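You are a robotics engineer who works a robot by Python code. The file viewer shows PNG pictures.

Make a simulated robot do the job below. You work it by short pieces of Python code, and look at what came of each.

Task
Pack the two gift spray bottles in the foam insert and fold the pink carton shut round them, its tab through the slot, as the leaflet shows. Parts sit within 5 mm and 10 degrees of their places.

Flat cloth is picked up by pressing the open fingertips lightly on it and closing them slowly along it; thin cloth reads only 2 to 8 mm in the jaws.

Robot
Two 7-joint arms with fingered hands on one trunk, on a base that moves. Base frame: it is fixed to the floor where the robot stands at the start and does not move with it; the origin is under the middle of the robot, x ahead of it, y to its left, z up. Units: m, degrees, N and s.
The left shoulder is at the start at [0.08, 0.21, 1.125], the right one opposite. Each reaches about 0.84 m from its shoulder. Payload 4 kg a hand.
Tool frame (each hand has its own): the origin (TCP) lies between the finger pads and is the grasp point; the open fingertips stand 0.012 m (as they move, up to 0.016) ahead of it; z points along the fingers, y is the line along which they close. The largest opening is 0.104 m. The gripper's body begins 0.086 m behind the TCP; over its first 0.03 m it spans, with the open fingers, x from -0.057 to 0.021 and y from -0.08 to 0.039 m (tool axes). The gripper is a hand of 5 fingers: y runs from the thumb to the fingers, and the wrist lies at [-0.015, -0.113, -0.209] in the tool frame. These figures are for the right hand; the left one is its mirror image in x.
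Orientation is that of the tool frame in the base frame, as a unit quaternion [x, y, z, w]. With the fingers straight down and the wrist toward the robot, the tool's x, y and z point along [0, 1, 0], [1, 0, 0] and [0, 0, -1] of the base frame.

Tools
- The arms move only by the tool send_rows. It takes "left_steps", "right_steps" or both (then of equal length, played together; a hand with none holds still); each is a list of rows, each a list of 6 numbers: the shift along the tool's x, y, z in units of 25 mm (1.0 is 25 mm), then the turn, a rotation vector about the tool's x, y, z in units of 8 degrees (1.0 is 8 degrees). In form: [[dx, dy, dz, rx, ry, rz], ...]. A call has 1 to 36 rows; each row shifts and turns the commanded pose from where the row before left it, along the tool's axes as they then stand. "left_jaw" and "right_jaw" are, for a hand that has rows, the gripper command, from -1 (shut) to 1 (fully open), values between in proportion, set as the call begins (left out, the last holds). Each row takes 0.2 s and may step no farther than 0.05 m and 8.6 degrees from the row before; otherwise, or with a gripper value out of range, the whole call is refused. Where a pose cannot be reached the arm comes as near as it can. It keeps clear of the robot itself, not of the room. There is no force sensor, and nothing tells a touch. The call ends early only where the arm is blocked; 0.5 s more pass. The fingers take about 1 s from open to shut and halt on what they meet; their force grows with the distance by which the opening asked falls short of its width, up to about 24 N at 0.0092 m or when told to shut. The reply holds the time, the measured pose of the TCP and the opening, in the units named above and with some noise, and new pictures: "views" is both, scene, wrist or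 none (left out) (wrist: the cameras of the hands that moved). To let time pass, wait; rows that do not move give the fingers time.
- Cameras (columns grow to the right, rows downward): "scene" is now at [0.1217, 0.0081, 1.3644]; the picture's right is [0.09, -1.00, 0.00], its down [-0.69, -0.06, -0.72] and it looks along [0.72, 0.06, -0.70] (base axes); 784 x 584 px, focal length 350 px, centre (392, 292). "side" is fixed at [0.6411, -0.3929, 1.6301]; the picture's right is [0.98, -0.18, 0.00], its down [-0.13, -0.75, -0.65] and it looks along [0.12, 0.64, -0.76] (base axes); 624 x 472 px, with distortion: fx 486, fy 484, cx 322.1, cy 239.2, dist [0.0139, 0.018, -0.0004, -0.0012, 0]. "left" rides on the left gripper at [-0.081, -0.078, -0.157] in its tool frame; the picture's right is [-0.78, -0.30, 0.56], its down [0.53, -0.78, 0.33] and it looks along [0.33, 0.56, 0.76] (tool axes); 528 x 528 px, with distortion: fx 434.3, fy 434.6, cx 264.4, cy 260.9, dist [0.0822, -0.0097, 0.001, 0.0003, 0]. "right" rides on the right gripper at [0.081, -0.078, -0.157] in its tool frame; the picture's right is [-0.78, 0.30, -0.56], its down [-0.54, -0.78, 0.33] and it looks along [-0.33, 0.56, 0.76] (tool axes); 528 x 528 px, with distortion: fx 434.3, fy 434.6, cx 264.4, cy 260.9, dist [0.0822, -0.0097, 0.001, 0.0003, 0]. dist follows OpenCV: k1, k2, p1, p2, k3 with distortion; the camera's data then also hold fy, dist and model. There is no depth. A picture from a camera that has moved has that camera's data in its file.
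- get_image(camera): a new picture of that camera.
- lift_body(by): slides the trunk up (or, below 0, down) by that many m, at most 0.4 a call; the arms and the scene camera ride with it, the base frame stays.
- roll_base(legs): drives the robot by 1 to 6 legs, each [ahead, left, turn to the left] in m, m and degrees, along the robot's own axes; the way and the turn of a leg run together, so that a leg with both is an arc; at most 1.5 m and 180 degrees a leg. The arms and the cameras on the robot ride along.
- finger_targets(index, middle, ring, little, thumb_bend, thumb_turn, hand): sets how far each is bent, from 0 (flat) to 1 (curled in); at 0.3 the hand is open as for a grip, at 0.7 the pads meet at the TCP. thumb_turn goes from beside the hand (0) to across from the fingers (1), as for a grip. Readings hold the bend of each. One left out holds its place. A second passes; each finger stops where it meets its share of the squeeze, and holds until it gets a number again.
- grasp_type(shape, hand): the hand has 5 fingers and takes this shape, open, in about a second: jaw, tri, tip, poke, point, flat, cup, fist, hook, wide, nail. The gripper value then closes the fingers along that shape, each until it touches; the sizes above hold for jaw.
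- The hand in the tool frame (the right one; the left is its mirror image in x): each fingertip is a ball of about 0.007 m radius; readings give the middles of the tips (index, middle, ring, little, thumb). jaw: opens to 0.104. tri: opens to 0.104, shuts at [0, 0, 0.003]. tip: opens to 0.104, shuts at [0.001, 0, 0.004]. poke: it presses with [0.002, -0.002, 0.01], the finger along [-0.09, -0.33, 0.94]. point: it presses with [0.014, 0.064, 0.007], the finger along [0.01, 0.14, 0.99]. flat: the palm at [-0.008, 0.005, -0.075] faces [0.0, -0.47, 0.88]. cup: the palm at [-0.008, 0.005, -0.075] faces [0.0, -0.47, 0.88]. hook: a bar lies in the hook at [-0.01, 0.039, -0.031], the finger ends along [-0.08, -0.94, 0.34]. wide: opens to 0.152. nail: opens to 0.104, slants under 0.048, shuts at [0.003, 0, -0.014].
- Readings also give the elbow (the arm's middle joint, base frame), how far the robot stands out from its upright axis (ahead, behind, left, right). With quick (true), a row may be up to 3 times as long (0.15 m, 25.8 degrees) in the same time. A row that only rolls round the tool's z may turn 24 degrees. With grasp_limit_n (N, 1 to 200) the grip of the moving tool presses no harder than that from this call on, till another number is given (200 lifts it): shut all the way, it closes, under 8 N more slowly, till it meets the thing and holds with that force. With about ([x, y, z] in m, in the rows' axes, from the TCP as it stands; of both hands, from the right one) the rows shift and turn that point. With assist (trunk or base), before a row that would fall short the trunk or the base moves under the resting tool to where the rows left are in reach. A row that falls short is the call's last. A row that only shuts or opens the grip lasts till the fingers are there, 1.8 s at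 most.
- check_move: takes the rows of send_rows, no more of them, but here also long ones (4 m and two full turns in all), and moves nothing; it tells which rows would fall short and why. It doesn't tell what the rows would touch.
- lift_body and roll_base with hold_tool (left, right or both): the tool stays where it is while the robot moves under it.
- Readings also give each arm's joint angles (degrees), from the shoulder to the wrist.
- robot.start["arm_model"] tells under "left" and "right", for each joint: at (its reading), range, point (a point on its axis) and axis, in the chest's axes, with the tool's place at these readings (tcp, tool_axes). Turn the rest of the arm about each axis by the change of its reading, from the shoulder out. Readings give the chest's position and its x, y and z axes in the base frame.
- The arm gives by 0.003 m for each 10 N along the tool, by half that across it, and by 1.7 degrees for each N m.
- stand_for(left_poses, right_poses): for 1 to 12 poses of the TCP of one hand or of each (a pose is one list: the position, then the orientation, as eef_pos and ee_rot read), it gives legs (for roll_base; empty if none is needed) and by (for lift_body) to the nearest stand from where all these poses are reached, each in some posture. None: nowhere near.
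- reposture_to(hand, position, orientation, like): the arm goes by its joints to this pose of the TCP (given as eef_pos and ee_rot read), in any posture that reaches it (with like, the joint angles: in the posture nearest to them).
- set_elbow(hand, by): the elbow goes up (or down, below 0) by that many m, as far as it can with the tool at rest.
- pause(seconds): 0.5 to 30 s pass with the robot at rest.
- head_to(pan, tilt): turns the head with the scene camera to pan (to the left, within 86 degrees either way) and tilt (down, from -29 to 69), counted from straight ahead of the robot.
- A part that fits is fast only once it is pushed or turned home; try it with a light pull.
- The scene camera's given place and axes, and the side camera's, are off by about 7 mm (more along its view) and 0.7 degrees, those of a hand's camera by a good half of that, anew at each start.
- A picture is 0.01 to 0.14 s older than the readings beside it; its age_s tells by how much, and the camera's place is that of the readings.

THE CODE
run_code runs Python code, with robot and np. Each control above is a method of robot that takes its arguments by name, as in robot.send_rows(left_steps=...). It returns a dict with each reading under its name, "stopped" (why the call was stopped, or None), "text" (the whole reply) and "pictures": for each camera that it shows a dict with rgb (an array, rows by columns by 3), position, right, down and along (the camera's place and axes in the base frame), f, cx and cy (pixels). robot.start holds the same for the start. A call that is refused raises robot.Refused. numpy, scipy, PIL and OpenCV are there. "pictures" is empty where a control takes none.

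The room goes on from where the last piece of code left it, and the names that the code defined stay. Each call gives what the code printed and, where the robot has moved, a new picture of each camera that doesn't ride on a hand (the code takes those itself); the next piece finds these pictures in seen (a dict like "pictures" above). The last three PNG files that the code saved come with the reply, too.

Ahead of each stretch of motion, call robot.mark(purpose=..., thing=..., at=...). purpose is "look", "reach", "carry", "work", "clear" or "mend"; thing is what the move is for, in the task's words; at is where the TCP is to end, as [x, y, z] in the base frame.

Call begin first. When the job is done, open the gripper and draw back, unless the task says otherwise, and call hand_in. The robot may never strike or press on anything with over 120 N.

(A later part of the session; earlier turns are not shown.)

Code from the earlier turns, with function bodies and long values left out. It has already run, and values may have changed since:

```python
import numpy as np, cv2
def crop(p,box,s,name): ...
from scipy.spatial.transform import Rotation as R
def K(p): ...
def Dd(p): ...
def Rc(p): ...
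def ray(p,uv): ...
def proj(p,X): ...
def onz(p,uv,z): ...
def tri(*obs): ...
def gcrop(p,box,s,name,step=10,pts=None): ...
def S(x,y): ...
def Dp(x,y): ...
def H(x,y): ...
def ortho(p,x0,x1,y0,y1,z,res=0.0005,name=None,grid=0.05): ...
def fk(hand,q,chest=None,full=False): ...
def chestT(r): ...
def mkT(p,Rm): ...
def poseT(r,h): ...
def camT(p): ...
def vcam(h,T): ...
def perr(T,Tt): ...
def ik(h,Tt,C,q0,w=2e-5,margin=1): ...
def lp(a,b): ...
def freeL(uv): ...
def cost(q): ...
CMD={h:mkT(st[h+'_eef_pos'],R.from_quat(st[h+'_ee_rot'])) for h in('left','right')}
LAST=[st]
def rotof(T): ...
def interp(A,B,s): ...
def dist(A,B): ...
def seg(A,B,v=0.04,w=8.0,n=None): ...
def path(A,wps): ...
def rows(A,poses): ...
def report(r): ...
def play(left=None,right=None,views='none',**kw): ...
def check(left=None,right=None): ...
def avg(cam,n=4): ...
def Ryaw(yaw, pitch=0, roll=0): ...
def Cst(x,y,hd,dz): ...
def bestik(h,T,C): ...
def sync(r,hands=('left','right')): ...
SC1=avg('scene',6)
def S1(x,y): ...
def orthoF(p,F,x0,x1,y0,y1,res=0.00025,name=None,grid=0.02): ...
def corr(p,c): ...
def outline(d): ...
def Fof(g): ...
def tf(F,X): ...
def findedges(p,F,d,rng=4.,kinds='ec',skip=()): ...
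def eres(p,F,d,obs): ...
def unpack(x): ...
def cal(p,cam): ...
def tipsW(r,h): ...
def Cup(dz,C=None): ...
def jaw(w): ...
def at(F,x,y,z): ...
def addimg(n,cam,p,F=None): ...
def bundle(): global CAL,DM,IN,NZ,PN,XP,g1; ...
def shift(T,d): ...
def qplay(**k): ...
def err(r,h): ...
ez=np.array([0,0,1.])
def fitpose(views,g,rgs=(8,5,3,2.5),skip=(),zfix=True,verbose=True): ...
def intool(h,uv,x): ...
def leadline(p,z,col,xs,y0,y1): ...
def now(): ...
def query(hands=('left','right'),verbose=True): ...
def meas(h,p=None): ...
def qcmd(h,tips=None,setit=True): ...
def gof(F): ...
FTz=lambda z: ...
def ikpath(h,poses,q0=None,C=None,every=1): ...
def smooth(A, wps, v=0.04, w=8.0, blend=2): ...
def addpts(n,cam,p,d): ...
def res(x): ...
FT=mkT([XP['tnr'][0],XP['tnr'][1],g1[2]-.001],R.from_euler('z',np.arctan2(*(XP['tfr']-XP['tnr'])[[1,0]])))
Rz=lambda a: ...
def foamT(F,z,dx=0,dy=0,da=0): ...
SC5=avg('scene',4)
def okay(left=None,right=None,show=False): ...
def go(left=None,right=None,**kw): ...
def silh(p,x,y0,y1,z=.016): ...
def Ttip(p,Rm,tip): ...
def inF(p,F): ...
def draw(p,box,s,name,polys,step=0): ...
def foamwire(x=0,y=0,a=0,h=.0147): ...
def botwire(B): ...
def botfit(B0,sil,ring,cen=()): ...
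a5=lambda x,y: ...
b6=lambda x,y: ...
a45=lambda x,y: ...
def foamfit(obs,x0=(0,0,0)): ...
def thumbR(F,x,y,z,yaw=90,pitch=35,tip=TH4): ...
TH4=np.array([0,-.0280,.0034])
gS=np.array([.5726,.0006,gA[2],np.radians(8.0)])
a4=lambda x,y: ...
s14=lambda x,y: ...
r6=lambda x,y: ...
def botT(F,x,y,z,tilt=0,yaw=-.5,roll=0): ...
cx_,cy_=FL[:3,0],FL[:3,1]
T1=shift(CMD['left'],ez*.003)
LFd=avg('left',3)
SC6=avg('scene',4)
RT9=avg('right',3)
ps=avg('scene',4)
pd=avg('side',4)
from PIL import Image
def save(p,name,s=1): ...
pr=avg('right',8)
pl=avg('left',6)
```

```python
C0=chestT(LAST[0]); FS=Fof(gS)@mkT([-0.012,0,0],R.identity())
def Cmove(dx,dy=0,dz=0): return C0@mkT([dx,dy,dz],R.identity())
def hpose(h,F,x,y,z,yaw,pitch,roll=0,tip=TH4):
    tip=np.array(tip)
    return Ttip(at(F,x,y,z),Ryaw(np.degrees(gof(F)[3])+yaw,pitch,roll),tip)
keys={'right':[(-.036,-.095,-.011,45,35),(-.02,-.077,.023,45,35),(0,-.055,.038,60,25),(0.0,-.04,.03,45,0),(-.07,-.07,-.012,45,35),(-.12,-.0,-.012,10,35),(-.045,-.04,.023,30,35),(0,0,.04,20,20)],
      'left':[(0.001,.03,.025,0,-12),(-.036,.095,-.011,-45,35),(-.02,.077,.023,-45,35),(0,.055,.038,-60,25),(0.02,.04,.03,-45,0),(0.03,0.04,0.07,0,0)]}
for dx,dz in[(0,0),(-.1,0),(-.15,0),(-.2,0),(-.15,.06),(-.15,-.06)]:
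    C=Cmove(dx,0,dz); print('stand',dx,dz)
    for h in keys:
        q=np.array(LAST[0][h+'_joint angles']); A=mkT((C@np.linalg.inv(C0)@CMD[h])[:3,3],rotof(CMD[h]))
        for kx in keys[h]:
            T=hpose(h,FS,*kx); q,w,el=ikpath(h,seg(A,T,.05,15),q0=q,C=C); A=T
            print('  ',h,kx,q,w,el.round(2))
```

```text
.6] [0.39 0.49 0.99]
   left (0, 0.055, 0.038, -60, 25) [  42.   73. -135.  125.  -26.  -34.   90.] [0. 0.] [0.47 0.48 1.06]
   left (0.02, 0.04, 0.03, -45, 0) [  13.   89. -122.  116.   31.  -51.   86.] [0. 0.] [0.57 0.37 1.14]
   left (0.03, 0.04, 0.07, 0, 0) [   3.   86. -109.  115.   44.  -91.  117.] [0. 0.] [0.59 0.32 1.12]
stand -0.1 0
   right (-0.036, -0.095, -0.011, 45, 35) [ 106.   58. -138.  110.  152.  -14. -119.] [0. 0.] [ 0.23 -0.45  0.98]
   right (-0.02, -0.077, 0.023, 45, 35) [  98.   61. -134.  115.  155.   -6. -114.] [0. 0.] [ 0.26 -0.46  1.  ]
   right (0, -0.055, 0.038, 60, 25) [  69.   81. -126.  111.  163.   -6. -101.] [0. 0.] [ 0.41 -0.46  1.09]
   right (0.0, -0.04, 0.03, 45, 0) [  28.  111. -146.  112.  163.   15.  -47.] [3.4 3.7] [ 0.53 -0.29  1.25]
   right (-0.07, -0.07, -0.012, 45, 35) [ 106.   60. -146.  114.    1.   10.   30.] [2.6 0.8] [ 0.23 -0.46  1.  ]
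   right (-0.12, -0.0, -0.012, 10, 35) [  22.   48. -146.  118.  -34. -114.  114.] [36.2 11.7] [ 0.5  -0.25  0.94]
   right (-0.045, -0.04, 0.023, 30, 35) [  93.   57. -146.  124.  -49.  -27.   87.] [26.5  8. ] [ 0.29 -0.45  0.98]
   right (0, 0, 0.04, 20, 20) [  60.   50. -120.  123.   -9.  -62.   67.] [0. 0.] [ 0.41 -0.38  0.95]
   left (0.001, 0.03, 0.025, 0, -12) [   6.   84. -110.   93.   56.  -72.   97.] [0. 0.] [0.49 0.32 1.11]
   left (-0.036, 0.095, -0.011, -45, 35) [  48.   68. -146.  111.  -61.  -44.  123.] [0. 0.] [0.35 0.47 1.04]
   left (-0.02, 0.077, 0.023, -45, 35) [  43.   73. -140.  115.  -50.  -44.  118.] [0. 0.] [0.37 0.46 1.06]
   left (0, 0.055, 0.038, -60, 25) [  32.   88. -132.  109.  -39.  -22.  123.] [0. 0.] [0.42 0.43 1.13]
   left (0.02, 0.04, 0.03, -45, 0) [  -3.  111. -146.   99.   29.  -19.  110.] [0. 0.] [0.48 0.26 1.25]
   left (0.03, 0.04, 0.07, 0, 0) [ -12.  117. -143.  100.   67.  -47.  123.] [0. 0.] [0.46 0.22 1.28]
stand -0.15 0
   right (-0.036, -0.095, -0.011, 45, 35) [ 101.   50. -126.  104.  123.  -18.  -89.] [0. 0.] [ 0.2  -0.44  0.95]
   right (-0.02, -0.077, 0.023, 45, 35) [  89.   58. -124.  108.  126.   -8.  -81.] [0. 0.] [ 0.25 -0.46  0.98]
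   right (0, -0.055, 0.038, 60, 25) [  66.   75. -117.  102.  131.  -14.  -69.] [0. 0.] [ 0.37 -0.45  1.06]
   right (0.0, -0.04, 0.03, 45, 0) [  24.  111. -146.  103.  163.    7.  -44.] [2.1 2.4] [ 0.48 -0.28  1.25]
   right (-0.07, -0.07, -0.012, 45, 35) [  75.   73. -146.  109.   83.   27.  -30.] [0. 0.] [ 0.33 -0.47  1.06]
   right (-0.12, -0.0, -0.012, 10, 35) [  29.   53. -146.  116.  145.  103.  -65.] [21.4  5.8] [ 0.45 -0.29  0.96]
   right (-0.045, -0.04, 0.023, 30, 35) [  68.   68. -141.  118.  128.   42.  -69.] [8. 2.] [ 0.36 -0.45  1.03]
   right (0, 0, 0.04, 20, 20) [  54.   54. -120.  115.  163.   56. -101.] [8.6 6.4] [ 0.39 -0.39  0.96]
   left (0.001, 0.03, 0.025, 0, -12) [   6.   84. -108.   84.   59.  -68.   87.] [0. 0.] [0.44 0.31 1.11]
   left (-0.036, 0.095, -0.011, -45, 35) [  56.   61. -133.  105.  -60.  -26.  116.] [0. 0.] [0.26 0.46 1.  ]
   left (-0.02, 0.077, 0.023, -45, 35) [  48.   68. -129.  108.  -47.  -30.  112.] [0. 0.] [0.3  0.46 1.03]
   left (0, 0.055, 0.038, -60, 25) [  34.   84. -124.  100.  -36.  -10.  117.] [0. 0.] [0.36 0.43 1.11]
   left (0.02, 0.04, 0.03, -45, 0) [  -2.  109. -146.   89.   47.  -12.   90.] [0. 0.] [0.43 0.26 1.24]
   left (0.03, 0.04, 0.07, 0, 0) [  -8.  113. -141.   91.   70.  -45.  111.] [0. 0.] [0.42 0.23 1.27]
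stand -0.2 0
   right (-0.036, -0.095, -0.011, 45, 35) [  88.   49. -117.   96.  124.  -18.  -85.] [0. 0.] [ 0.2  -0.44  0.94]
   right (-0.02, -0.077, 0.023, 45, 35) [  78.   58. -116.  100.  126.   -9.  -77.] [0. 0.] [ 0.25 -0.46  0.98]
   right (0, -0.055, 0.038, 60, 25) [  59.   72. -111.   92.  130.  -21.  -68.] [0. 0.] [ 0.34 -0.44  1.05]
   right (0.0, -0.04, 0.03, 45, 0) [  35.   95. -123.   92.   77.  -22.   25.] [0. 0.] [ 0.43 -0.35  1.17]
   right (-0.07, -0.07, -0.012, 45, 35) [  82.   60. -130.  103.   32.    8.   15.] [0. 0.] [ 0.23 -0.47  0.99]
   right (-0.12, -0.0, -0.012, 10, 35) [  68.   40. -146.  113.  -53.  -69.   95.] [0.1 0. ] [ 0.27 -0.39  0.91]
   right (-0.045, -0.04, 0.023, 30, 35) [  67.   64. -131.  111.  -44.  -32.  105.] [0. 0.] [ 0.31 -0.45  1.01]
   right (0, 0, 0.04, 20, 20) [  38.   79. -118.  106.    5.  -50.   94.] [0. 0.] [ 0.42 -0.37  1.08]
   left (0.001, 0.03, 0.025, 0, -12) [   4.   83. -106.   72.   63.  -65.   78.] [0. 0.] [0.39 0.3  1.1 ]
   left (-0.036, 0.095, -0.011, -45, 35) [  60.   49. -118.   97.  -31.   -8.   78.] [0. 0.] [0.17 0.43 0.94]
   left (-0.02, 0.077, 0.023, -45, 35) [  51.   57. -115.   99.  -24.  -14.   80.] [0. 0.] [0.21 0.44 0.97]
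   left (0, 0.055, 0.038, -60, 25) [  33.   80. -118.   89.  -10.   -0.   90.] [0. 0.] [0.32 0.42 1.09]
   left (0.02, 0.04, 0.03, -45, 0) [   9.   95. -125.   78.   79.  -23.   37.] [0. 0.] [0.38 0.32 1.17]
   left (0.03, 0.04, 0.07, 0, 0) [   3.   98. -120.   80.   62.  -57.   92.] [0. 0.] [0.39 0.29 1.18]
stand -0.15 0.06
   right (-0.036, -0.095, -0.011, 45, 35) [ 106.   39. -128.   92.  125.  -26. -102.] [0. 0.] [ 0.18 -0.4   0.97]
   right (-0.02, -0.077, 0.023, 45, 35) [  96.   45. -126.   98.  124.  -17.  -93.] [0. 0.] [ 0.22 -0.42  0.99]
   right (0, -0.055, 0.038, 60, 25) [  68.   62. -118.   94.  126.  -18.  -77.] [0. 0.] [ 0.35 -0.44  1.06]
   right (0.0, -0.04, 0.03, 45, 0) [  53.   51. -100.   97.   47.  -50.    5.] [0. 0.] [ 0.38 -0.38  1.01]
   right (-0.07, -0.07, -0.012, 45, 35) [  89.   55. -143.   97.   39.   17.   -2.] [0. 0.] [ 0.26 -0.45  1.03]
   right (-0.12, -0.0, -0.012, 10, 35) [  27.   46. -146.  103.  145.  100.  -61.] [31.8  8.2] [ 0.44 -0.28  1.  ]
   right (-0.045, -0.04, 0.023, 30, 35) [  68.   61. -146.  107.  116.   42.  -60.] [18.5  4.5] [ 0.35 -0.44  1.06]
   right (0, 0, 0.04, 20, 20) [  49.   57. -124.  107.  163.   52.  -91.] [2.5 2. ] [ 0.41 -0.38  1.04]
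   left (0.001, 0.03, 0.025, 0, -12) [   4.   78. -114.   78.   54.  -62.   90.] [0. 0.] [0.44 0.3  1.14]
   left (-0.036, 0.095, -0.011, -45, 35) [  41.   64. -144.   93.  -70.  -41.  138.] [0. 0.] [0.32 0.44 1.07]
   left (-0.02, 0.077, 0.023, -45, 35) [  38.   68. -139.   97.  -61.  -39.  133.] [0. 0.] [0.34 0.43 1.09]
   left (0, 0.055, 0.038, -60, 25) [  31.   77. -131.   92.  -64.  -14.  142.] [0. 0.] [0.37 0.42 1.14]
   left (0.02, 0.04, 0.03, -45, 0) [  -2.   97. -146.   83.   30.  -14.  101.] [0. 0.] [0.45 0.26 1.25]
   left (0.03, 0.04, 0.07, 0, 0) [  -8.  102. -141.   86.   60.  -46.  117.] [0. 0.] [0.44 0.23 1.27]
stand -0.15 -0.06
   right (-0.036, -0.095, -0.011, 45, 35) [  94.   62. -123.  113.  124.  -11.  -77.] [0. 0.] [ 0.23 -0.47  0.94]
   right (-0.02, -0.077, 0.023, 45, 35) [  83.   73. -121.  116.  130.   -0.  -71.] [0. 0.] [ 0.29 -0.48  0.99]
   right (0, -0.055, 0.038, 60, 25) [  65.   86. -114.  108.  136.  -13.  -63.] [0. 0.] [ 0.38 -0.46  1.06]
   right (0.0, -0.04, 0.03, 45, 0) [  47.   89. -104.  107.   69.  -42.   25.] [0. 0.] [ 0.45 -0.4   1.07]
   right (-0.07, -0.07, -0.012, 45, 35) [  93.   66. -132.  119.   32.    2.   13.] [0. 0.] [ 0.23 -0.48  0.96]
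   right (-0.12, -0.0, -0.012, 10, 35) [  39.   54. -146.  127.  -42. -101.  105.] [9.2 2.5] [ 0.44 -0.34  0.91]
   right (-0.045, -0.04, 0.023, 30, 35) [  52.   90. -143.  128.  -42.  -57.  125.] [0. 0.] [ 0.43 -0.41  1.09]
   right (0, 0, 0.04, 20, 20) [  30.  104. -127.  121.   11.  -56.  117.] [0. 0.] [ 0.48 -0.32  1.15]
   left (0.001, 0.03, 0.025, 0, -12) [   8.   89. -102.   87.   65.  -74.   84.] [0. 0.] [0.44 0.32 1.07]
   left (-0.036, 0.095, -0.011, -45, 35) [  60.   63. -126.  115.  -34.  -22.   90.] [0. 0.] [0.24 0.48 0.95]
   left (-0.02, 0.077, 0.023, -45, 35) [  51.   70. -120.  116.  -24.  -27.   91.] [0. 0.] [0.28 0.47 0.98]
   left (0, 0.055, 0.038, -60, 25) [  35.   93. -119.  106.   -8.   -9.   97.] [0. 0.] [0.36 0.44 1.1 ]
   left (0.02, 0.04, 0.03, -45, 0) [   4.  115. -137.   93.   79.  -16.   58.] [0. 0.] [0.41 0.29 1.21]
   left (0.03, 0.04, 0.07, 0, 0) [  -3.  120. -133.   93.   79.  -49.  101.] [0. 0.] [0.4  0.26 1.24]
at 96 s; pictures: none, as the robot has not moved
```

```python
save(robot.start['pictures']['scene'],'a.png',1.3); save(SC1,'b.png',1.3); print(SC1['position'],SC1['along']); save(SC5,'c.png',1.3); print(SC5['position'],SC5['along'])
for z in(0,.2,.4,.5,.6,.7,.8,.9): print(z,onz(ps,(684,565),z).round(2),onz(ps,(780,566),z).round(2))
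```

```text
[0.377  0.0484 1.3644] [ 0.6964  0.1742 -0.6962]
[0.3753 0.0477 1.3637] [ 0.6974  0.1745 -0.6952]
0 [ 0.78 -0.79  0.  ] [ 0.85 -1.08  0.  ]
0.2 [ 0.72 -0.67  0.2 ] [ 0.78 -0.91  0.2 ]
0.4 [ 0.66 -0.55  0.4 ] [ 0.71 -0.75  0.4 ]
0.5 [ 0.63 -0.48  0.5 ] [ 0.68 -0.67  0.5 ]
0.6 [ 0.6  -0.42  0.6 ] [ 0.64 -0.59  0.6 ]
0.7 [ 0.58 -0.36  0.7 ] [ 0.61 -0.5   0.7 ]
0.8 [ 0.55 -0.3   0.8 ] [ 0.57 -0.42  0.8 ]
0.9 [ 0.52 -0.24  0.9 ] [ 0.54 -0.34  0.9 ]
at 96 s; pictures: a.png, b.png, c.png
```

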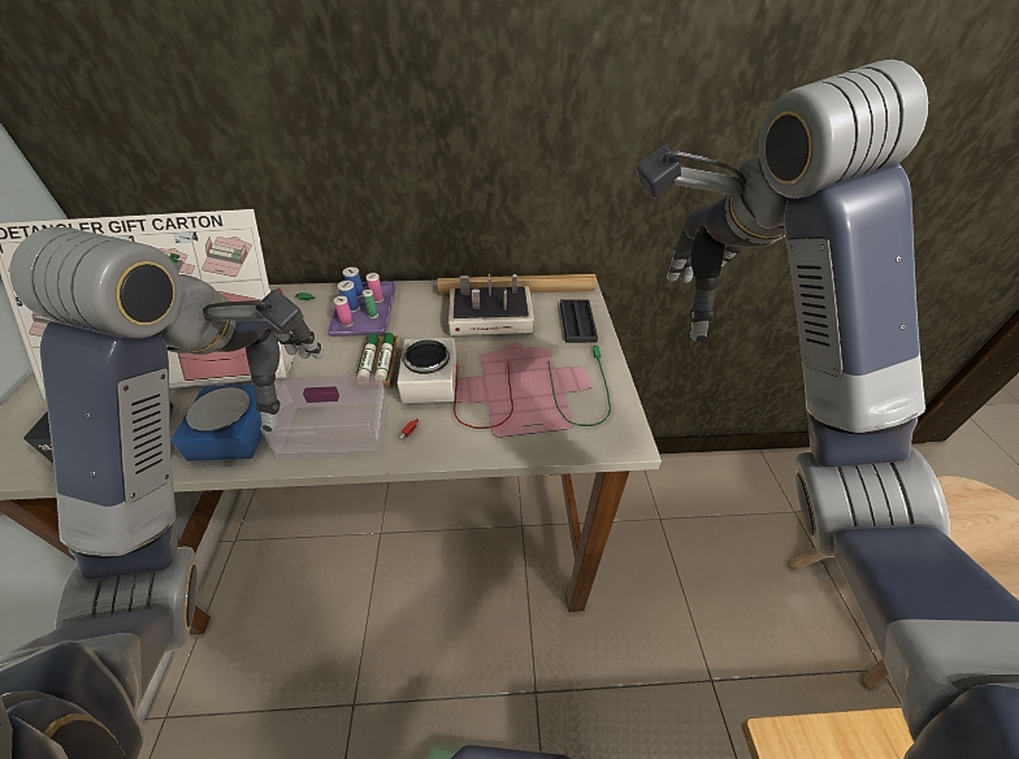

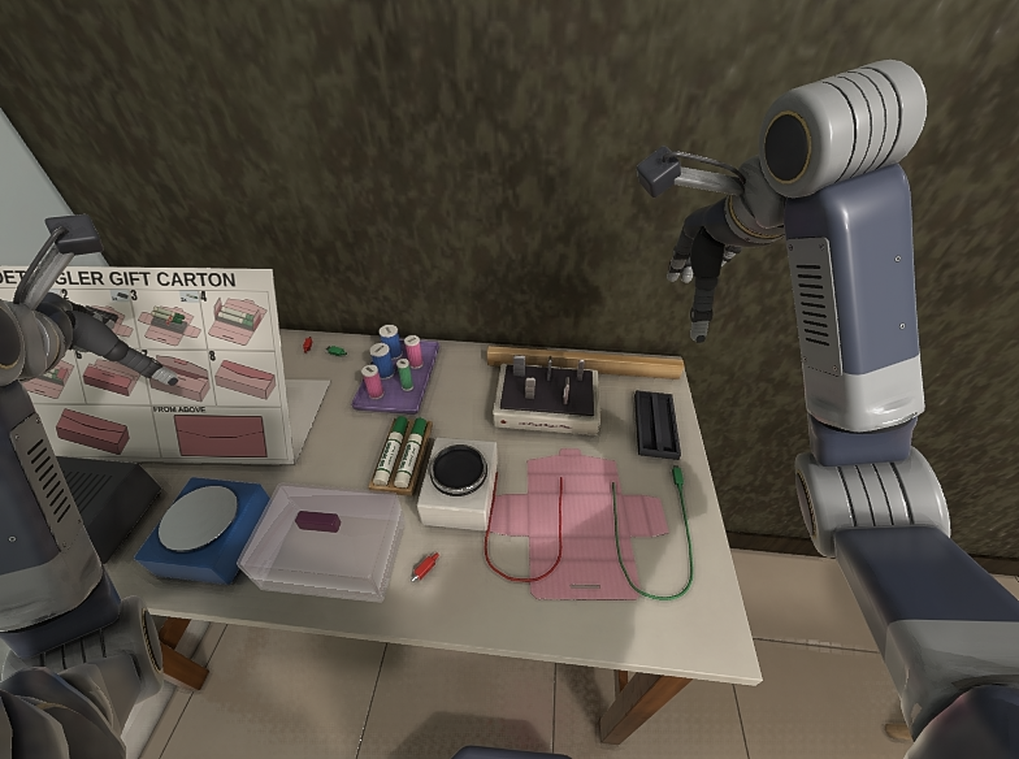

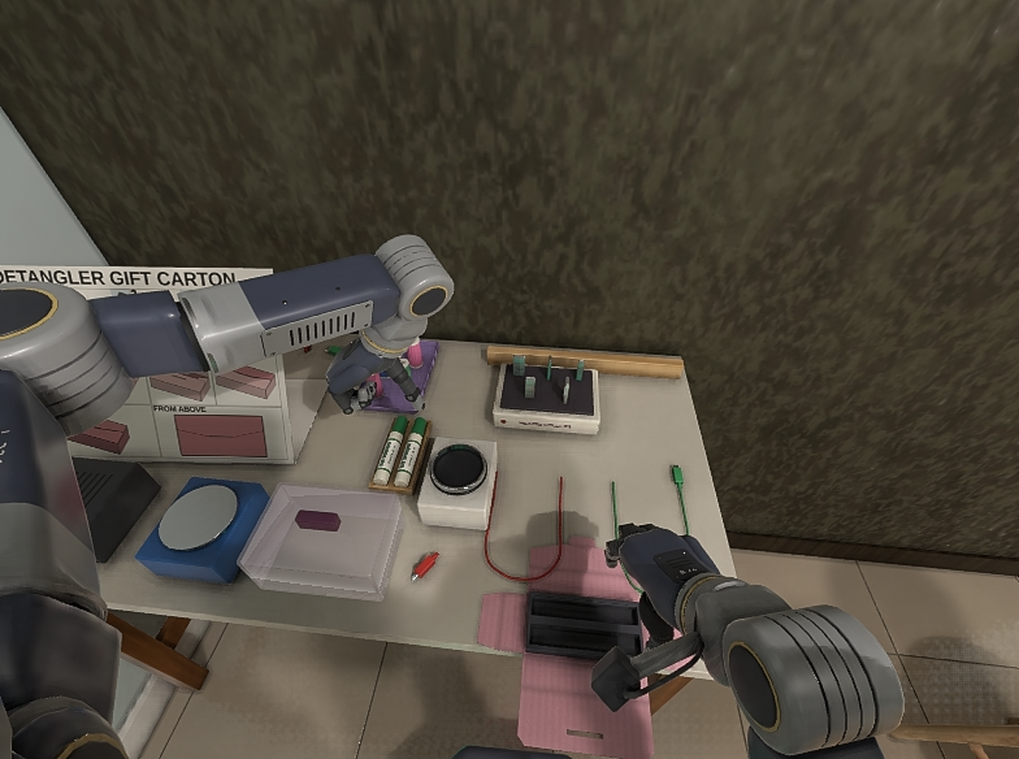

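```python
robot.mark(purpose='reach',thing='end walls of the pink carton (a stand with room for folding)',at=[float(x) for x in CMD['left'][:3,3]])
r=robot.roll_base(legs=[[-0.22,0.02,0]],hold_tool='both')
print(r['text']); report(r)
Q=query()
```

```text
t: 100.9
left_eef_pos: [0.5924, -0.0037, 0.8193]
left_ee_rot: [0.664, 0.743, -0.028, -0.075]
left_finger_gap: 0.029
left_shape: tri
left_bend: [0.6, 0.59, 0.95, 0.96, 0.59, 1.0]
left_fingertips: [[-0.0078, 0.0203, 0.0031], [0.0085, 0.021, 0.0043], [0.0248, -0.0072, -0.0554], [0.0362, -0.0076, -0.062], [0.0007, -0.0212, 0.0032]]
left_joint angles: [-7.8, 85.3, -102.7, 62.0, 61.9, -70.7, 74.4]
left_elbow: [0.3836, 0.2521, 1.1156]
right_eef_pos: [0.587, -0.1226, 0.8285]
right_ee_rot: [-0.07, 0.979, 0.193, -0.014]
right_finger_gap: 0.0407
right_shape: jaw
right_bend: [0.55, 0.55, 0.54, 0.55, 0.54, 1.0]
right_fingertips: [[0.0061, 0.026, 0.0041], [-0.0109, 0.0273, 0.004], [-0.0268, 0.0273, -0.0007], [-0.0429, 0.0301, -0.0116], [-0.0001, -0.0282, 0.0034]]
right_joint angles: [52.1, 72.8, -95.0, 56.7, 139.1, -76.4, -97.9]
right_elbow: [0.3475, -0.4, 1.0441]
trunk travel left (down, up): [-0.509, 0.331]
robot x, y, heading: [0.0372, 0.0026, 9.2]
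stands out: [0.609, 0.27, 0.281, 0.516]
chest position: [0.0426, 0.0028, 1.1342]
chest axes: [[0.9871, 0.1598, -0.0031], [-0.1598, 0.9871, 0.0014], [0.0033, -0.0008, 1.0]]
head pan, tilt: [4.9, 43.9]
left pos [ 0.5924 -0.0037  0.8193] err mm [1.8 0.2 0.8] deg 0.3 gap 0.029 q [-7.8, 85.3, -102.7, 62.0, 61.9, -70.7, 74.4]
right pos [ 0.587  -0.1226  0.8285] err mm [ 1.7 -2.3  0.1] deg 0.3 gap 0.0407 q [52.1, 72.8, -95.0, 56.7, 139.1, -76.4, -97.9]
left true cmd - my cmd mm [1.3 0.5 0.1] deg [-0.02 -0.17 -0.19] rms 0.25
right true cmd - my cmd mm [ 1.3 -0.7  0.4] deg [-0.14 -0.06 -0.05] rms 0.25
at 101 s; pictures: scene, side
```

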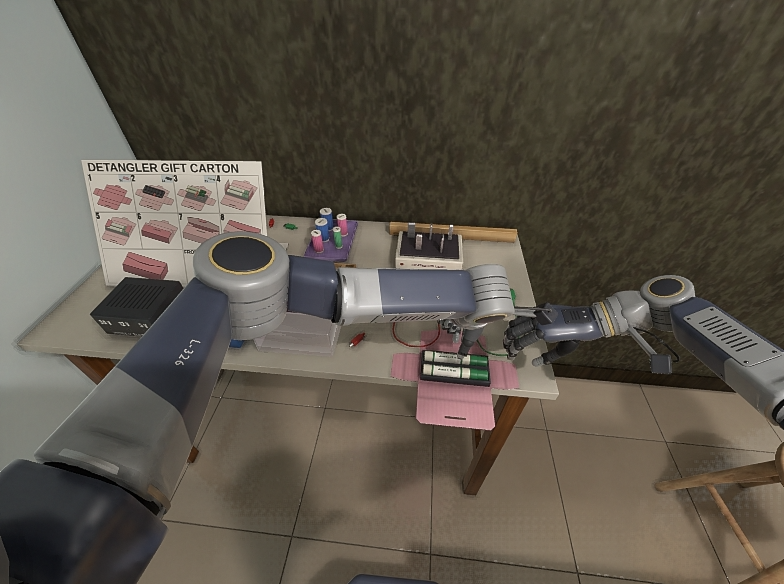

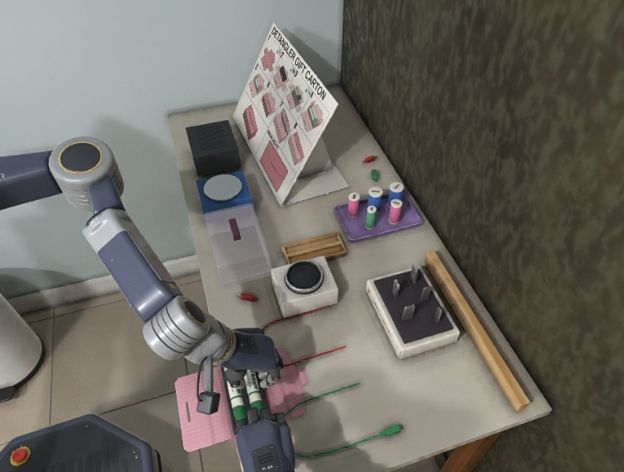

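```python
for h in Q: CMD[h]=Q[h][0]
RTa=cal(avg('right',6),'right'); LFa=cal(avg('left',6),'left'); SCa=cal(avg('scene',6),'scene'); SDa=cal(avg('side',6),'side')
for v in([RTa],[LFa],[SCa],[SDa],[RTa,LFa,SCa]): g=fitpose(v,gS)
gS2=g; FA=Fof(g)
def edgeline(X,z=0,y0=-.2,y1=.25): return tf(FT,np.array([[X,y,z] for y in np.linspace(0,.45,30)]))
print(FT)
draw(RTa,(40,200,300,528),3.3,'r.png',[(edgeline(0),'blue'),(edgeline(0,-.02),'cyan')])
draw(SCa,(370,320,570,440),5,'s.png',[(edgeline(0),'blue'),(edgeline(0,-.02),'cyan')])
```

```text
pose [ 0.5739 -0.0012  0.7604] 7.94 table [0.0312 0.1987] [(109, np.float64(0.17))]
pose [0.5729 0.0018 0.7604] 8.01 table [0.0306 0.2019] [(59, np.float64(0.46))]
pose [0.5728 0.0007 0.7604] 7.85 table [0.0304 0.2008] [(162, np.float64(0.2))]
pose [0.5718 0.0006 0.7604] 7.78 table [0.0294 0.2008] [(128, np.float64(0.23))]
pose [ 0.5734 -0.0004  0.7604] 8.11 table [0.0308 0.1996] [(114, np.float64(0.69)), (51, np.float64(0.98)), (155, np.float64(0.26))]
[[ 0.9906 -0.1366  0.      0.5701]
 [ 0.1366  0.9906  0.     -0.2024]
 [ 0.      0.      1.      0.7594]
 [ 0.      0.      0.      1.    ]]
at 101 s; pictures: r.png, s.png
```

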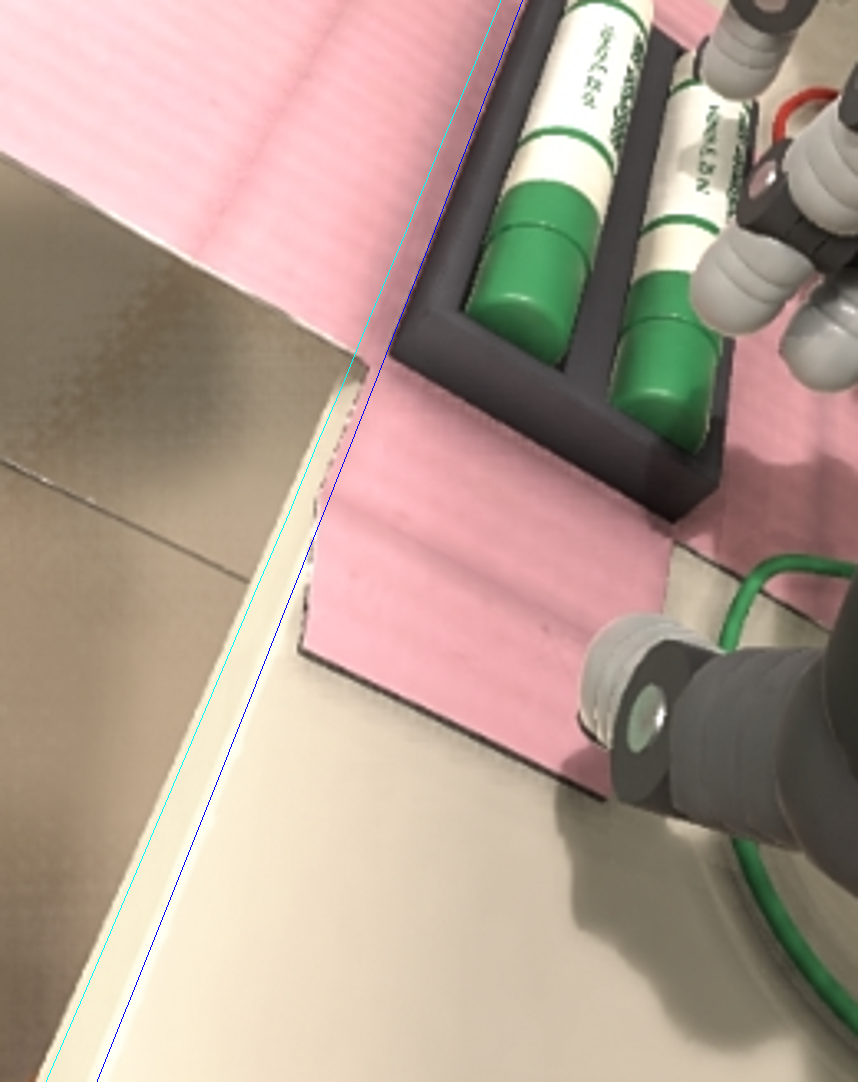

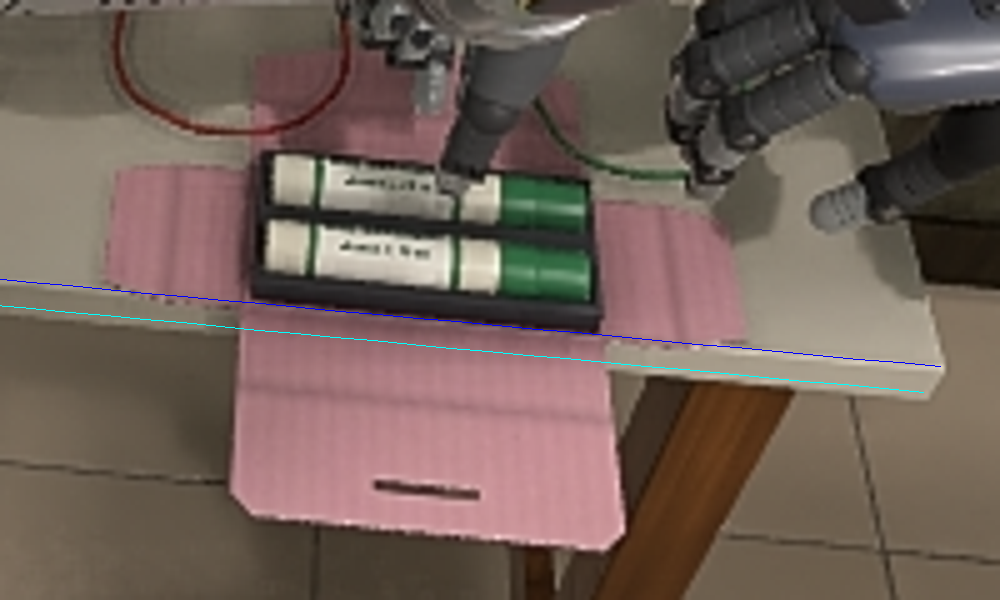

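```python
gS2=np.array([0.5730,0.0002,0.7604,np.radians(7.93)]); FA=Fof(gS2)
THL=np.array([0.0007,-0.043,0.003])
TLh=hpose('left',FA,0.001,0.045,0.025+0.004+0.012,-35,-15,tip=THL)
TH6=np.array([0,-0.020,0.0032])
TRh=hpose('right',FA,-0.066,-0.102,0.022,25,30,tip=TH6)
l=smooth(CMD['left'],[shift(interp(CMD['left'],TLh,.5),[0,0,.008]),TLh],blend=1)
rr=smooth(CMD['right'],[shift(interp(CMD['right'],TRh,.5),[0,-.01,.01]),TRh],blend=1)
n=max(len(l),len(rr)); print(len(l),len(rr))
def resamp(A,ps,n):
    ps=[A]+list(ps); m=len(ps)-1; out=[]
    for i in range(1,n+1):
        s=i*m/n; k=min(int(s),m-1); out.append(interp(ps[k],ps[k+1],s-k))
    return out
l=resamp(CMD['left'],l,n)
tl=np.array([[-0.008,0.042,0.004],[0.0085,0.043,0.004],THL]); tr_=np.array(LAST[0]['right_fingertips'])
FAi=np.linalg.inv(FA)
for a,b in zip(l,rr): print((tf(FAi@a,tl)[[0,2]]*1000).round(0).tolist(),(tf(FAi@b,tr_)[[0,3,4]]*1000).round(0).tolist())
print(okay(l,rr,show=True)); print(ikpath('left',l),ikpath('right',rr))
```

```text
6 10
[[60.0, -14.0, 46.0], [-23.0, 1.0, 61.0]] [[-12.0, -95.0, 73.0], [37.0, -103.0, 90.0], [-11.0, -146.0, 53.0]]
[[61.0, -14.0, 45.0], [-21.0, 6.0, 61.0]] [[-14.0, -94.0, 72.0], [33.0, -108.0, 89.0], [-19.0, -145.0, 51.0]]
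[[62.0, -14.0, 43.0], [-19.0, 11.0, 60.0]] [[-16.0, -94.0, 71.0], [29.0, -113.0, 88.0], [-26.0, -143.0, 50.0]]
[[62.0, -13.0, 41.0], [-16.0, 16.0, 59.0]] [[-18.0, -94.0, 70.0], [24.0, -118.0, 87.0], [-34.0, -141.0, 48.0]]
[[63.0, -13.0, 39.0], [-14.0, 21.0, 58.0]] [[-21.0, -93.0, 68.0], [19.0, -122.0, 85.0], [-41.0, -138.0, 45.0]]
[[63.0, -12.0, 35.0], [-11.0, 26.0, 55.0]] [[-23.0, -91.0, 64.0], [13.0, -124.0, 81.0], [-48.0, -133.0, 40.0]]
[[63.0, -12.0, 31.0], [-8.0, 31.0, 52.0]] [[-25.0, -87.0, 59.0], [7.0, -125.0, 76.0], [-54.0, -126.0, 35.0]]
[[63.0, -11.0, 27.0], [-5.0, 36.0, 48.0]] [[-27.0, -84.0, 54.0], [0.0, -125.0, 71.0], [-61.0, -119.0, 29.0]]
[[63.0, -10.0, 22.0], [-2.0, 40.0, 45.0]] [[-29.0, -82.0, 49.0], [-7.0, -126.0, 65.0], [-67.0, -112.0, 23.0]]
[[63.0, -9.0, 18.0], [1.0, 45.0, 41.0]] [[-32.0, -79.0, 44.0], [-15.0, -126.0, 60.0], [-72.0, -105.0, 18.0]]
every row is in reach
True
(array([  0.,  80., -97.,  54.,  77., -58.,  22.]), array([0., 0.]), array([0.3734, 0.2896, 1.0842])) (array([  77.,   71., -131.,  110.,  138.,   24.,  -73.]), array([0., 0.]), array([ 0.2476, -0.4649,  1.0494]))
at 101 s; pictures: scene, side
```

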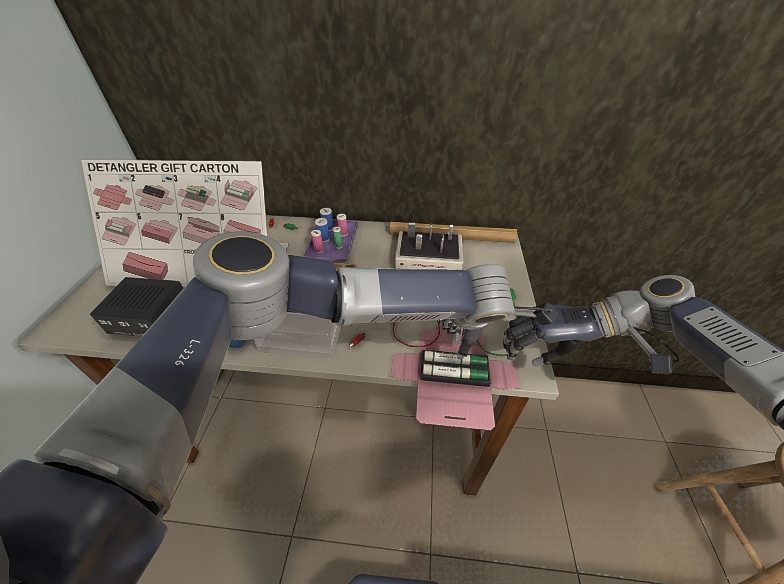

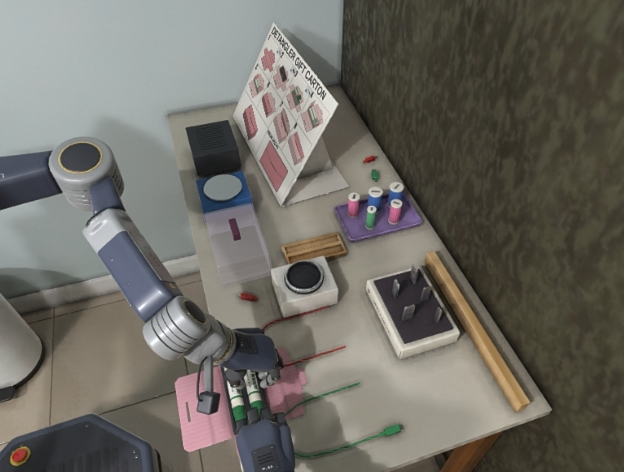

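```python
robot.mark(purpose='reach',thing='pink carton: back panel (left hand) and right end wall (right hand)',at=[float(x) for x in TLh[:3,3]])
r=go(l,rr,left_jaw=jaw(0.07))
r=robot.finger_targets(index=0.1,middle=0.1,ring=0.1,little=0.1,thumb_bend=0.6,hand='right'); report(r)
print(r['right_fingertips'],r['right_bend'],r['left_fingertips'])
for h in('left','right'): print(h,(tf(FAi,tipsW(r,h))*1000).round(1).tolist())
RTb=cal(avg('right',4),'right'); LFb=cal(avg('left',4),'left'); save(RTb,'r.png',1.7); save(LFb,'l.png',1.7)
```

```text
left pos [0.6045 0.026  0.7927] err mm [-0.6  1.  -0.5] deg 0.2 gap 0.0685 q [0.4, 80.0, -96.0, 55.3, 76.5, -58.6, 22.9]
right pos [ 0.5336 -0.1025  0.7953] err mm [-1.3 -1.1  0.1] deg 0.3 gap 0.0407 q [73.6, 76.3, -133.8, 111.5, 133.3, 28.3, -62.8]
left pos [0.6046 0.026  0.7929] err mm [-0.5  1.  -0.3] deg 0.3 gap 0.0685 q [0.4, 80.0, -96.1, 55.4, 76.5, -58.6, 23.0]
right pos [ 0.5339 -0.1026  0.7955] err mm [-1.  -1.2  0.3] deg 0.3 gap 0.0797 q [73.6, 76.4, -133.7, 111.4, 133.4, 28.2, -62.9]
[[0.0085, 0.073, -0.0047], [-0.0107, 0.0749, -0.001], [-0.0303, 0.0728, -0.0067], [-0.0476, 0.0649, -0.025], [0.0007, -0.021, 0.0029]] [0.21, 0.21, 0.2, 0.2, 0.6, 1.0] [[-0.0076, 0.0415, 0.0038], [0.0085, 0.0419, 0.0036], [0.0248, -0.0072, -0.0554], [0.0362, -0.0076, -0.062], [0.0002, -0.0429, 0.003]]
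left [[62.7, -7.4, 18.2], [72.2, 5.6, 18.3], [54.9, 37.4, 87.9], [62.5, 46.0, 94.4], [0.3, 45.5, 40.6]]
right [[-1.3, -63.2, 75.8], [9.9, -79.2, 73.6], [13.9, -98.9, 77.5], [6.6, -121.3, 89.3], [-68.4, -102.8, 22.1]]
at 104 s; pictures: scene, side, r.png, l.png
```

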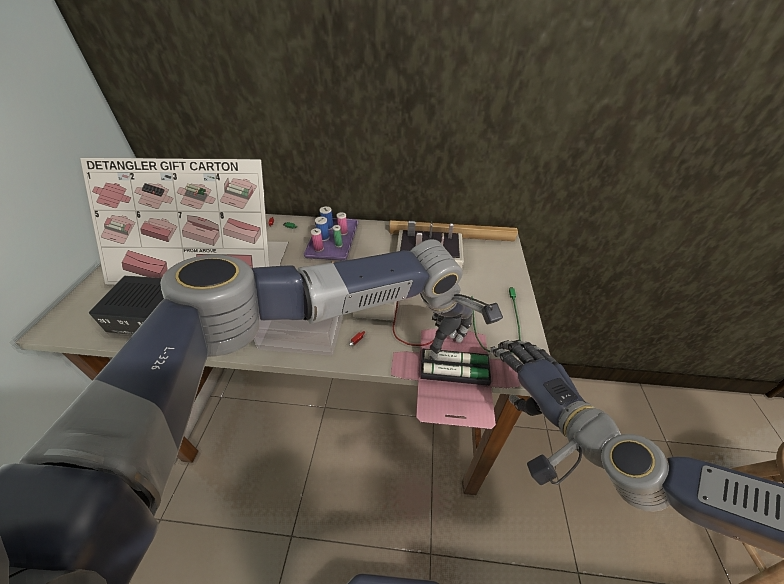

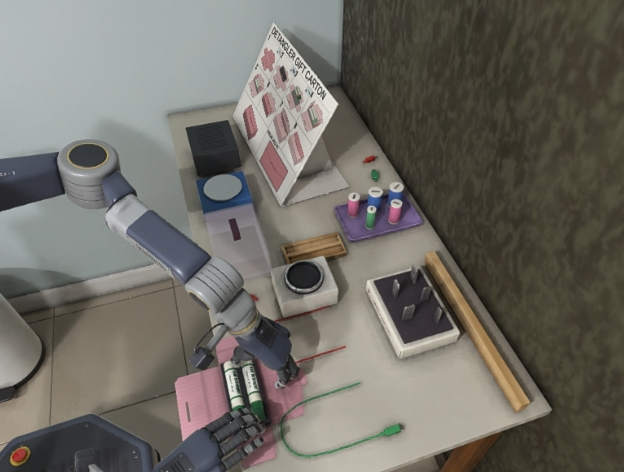

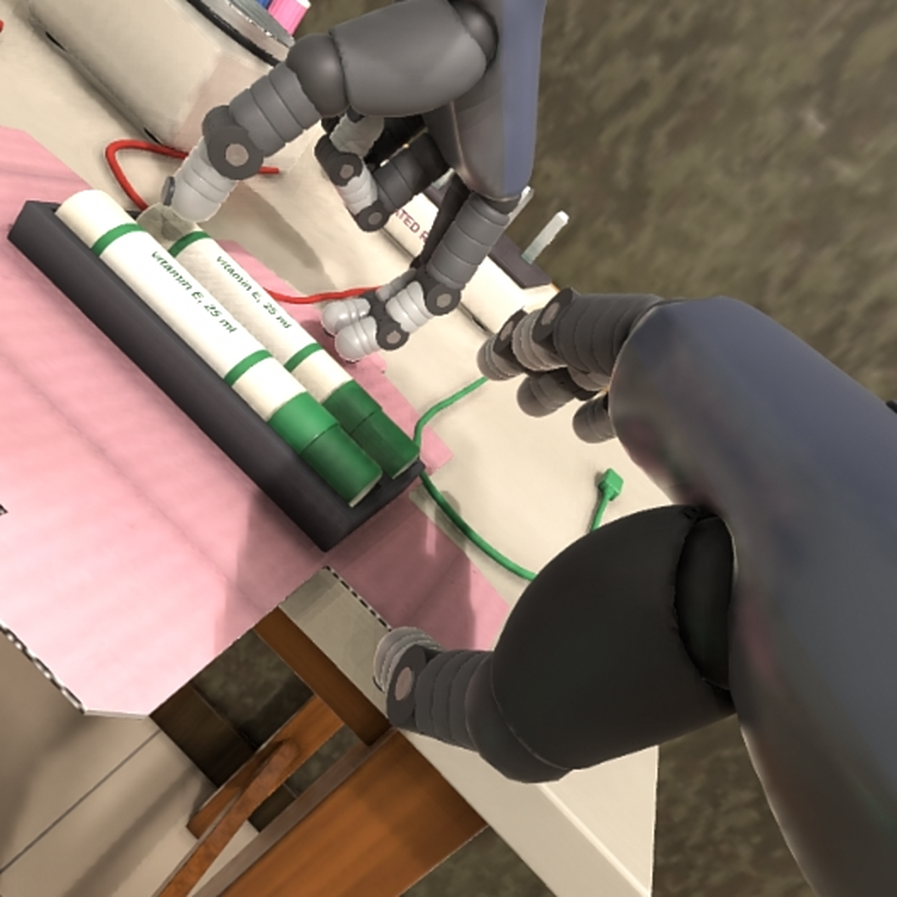

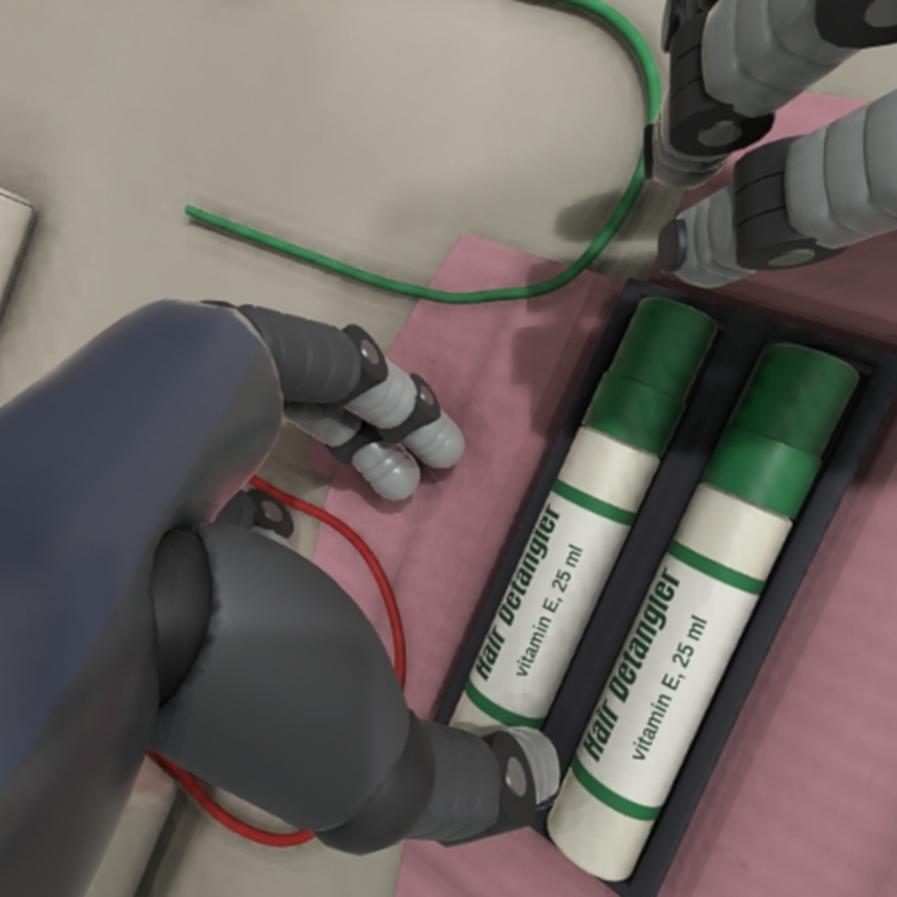

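```python
tl=np.array(r['left_fingertips']); FT_L=tl[:2].mean(0); THL=tl[4]
def lpress(x,y,z,pitch,F=FA,yaw=-35): return hpose('left',F,x,y,z,yaw,pitch,tip=FT_L)
Tp=lpress(.068,-.002,.0048,-16); Td=lpress(.068-.014,-.002,.0048,-16)
print((tf(FAi@Tp,tl)*1000).round(1))
robot.mark(purpose='carry',thing='pink carton (end flaps out over the table edge)',at=[float(x) for x in Td[:3,3]])
r=go(path(CMD['left'],[(lpress(.068,-.002,.009,-16),.01,8),(Tp,.003,8),(Td,.004,8)]))
print((tf(FAi,tipsW(r,'left'))*1000).round(1).tolist())
RTb=cal(avg('right',4),'right'); LFb=cal(avg('left',4),'left'); SCb=cal(avg('scene',4),'scene')
g=gS2.copy(); g[:2]-=FA[:2,0]*.011
for v in([RTb],[LFb],[SCb]): fitpose(v,g)
save(RTb,'r.png',1.7); save(LFb,'l.png',1.7)
```

```text
[[63.2 -8.5  4.8]
 [72.8  4.5  4.8]
 [56.8 35.6 75.1]
 [64.5 44.1 81.5]
 [ 1.4 44.3 28.8]]
left pos [0.5955 0.0236 0.7864] err mm [3.7 0.6 6.1] deg 0.9 gap 0.0706 q [0.8, 80.3, -98.3, 57.6, 76.5, -57.8, 25.8]
right pos [ 0.5336 -0.1028  0.7956] err mm [-1.3 -1.4  0.4] deg 0.3 gap 0.1039 q [73.8, 76.5, -133.3, 111.7, 134.2, 27.9, -63.7]
[[54.2, -11.2, 10.3], [62.9, 4.7, 11.5], [45.9, 36.2, 81.3], [53.4, 44.8, 87.8], [-9.1, 44.1, 34.4]]
pose [ 0.5712 -0.      0.7604] 8.03 table [0.0287 0.2003] [(97, np.float64(0.21))]
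pose [ 0.5623 -0.0009  0.7604] 8.64 table [0.0198 0.2006] [(15, np.float64(0.29))]
pose [0.572  0.0007 0.7604] 7.82 table [0.0296 0.2009] [(158, np.float64(0.21))]
at 107 s; pictures: scene, side, r.png, l.png
```

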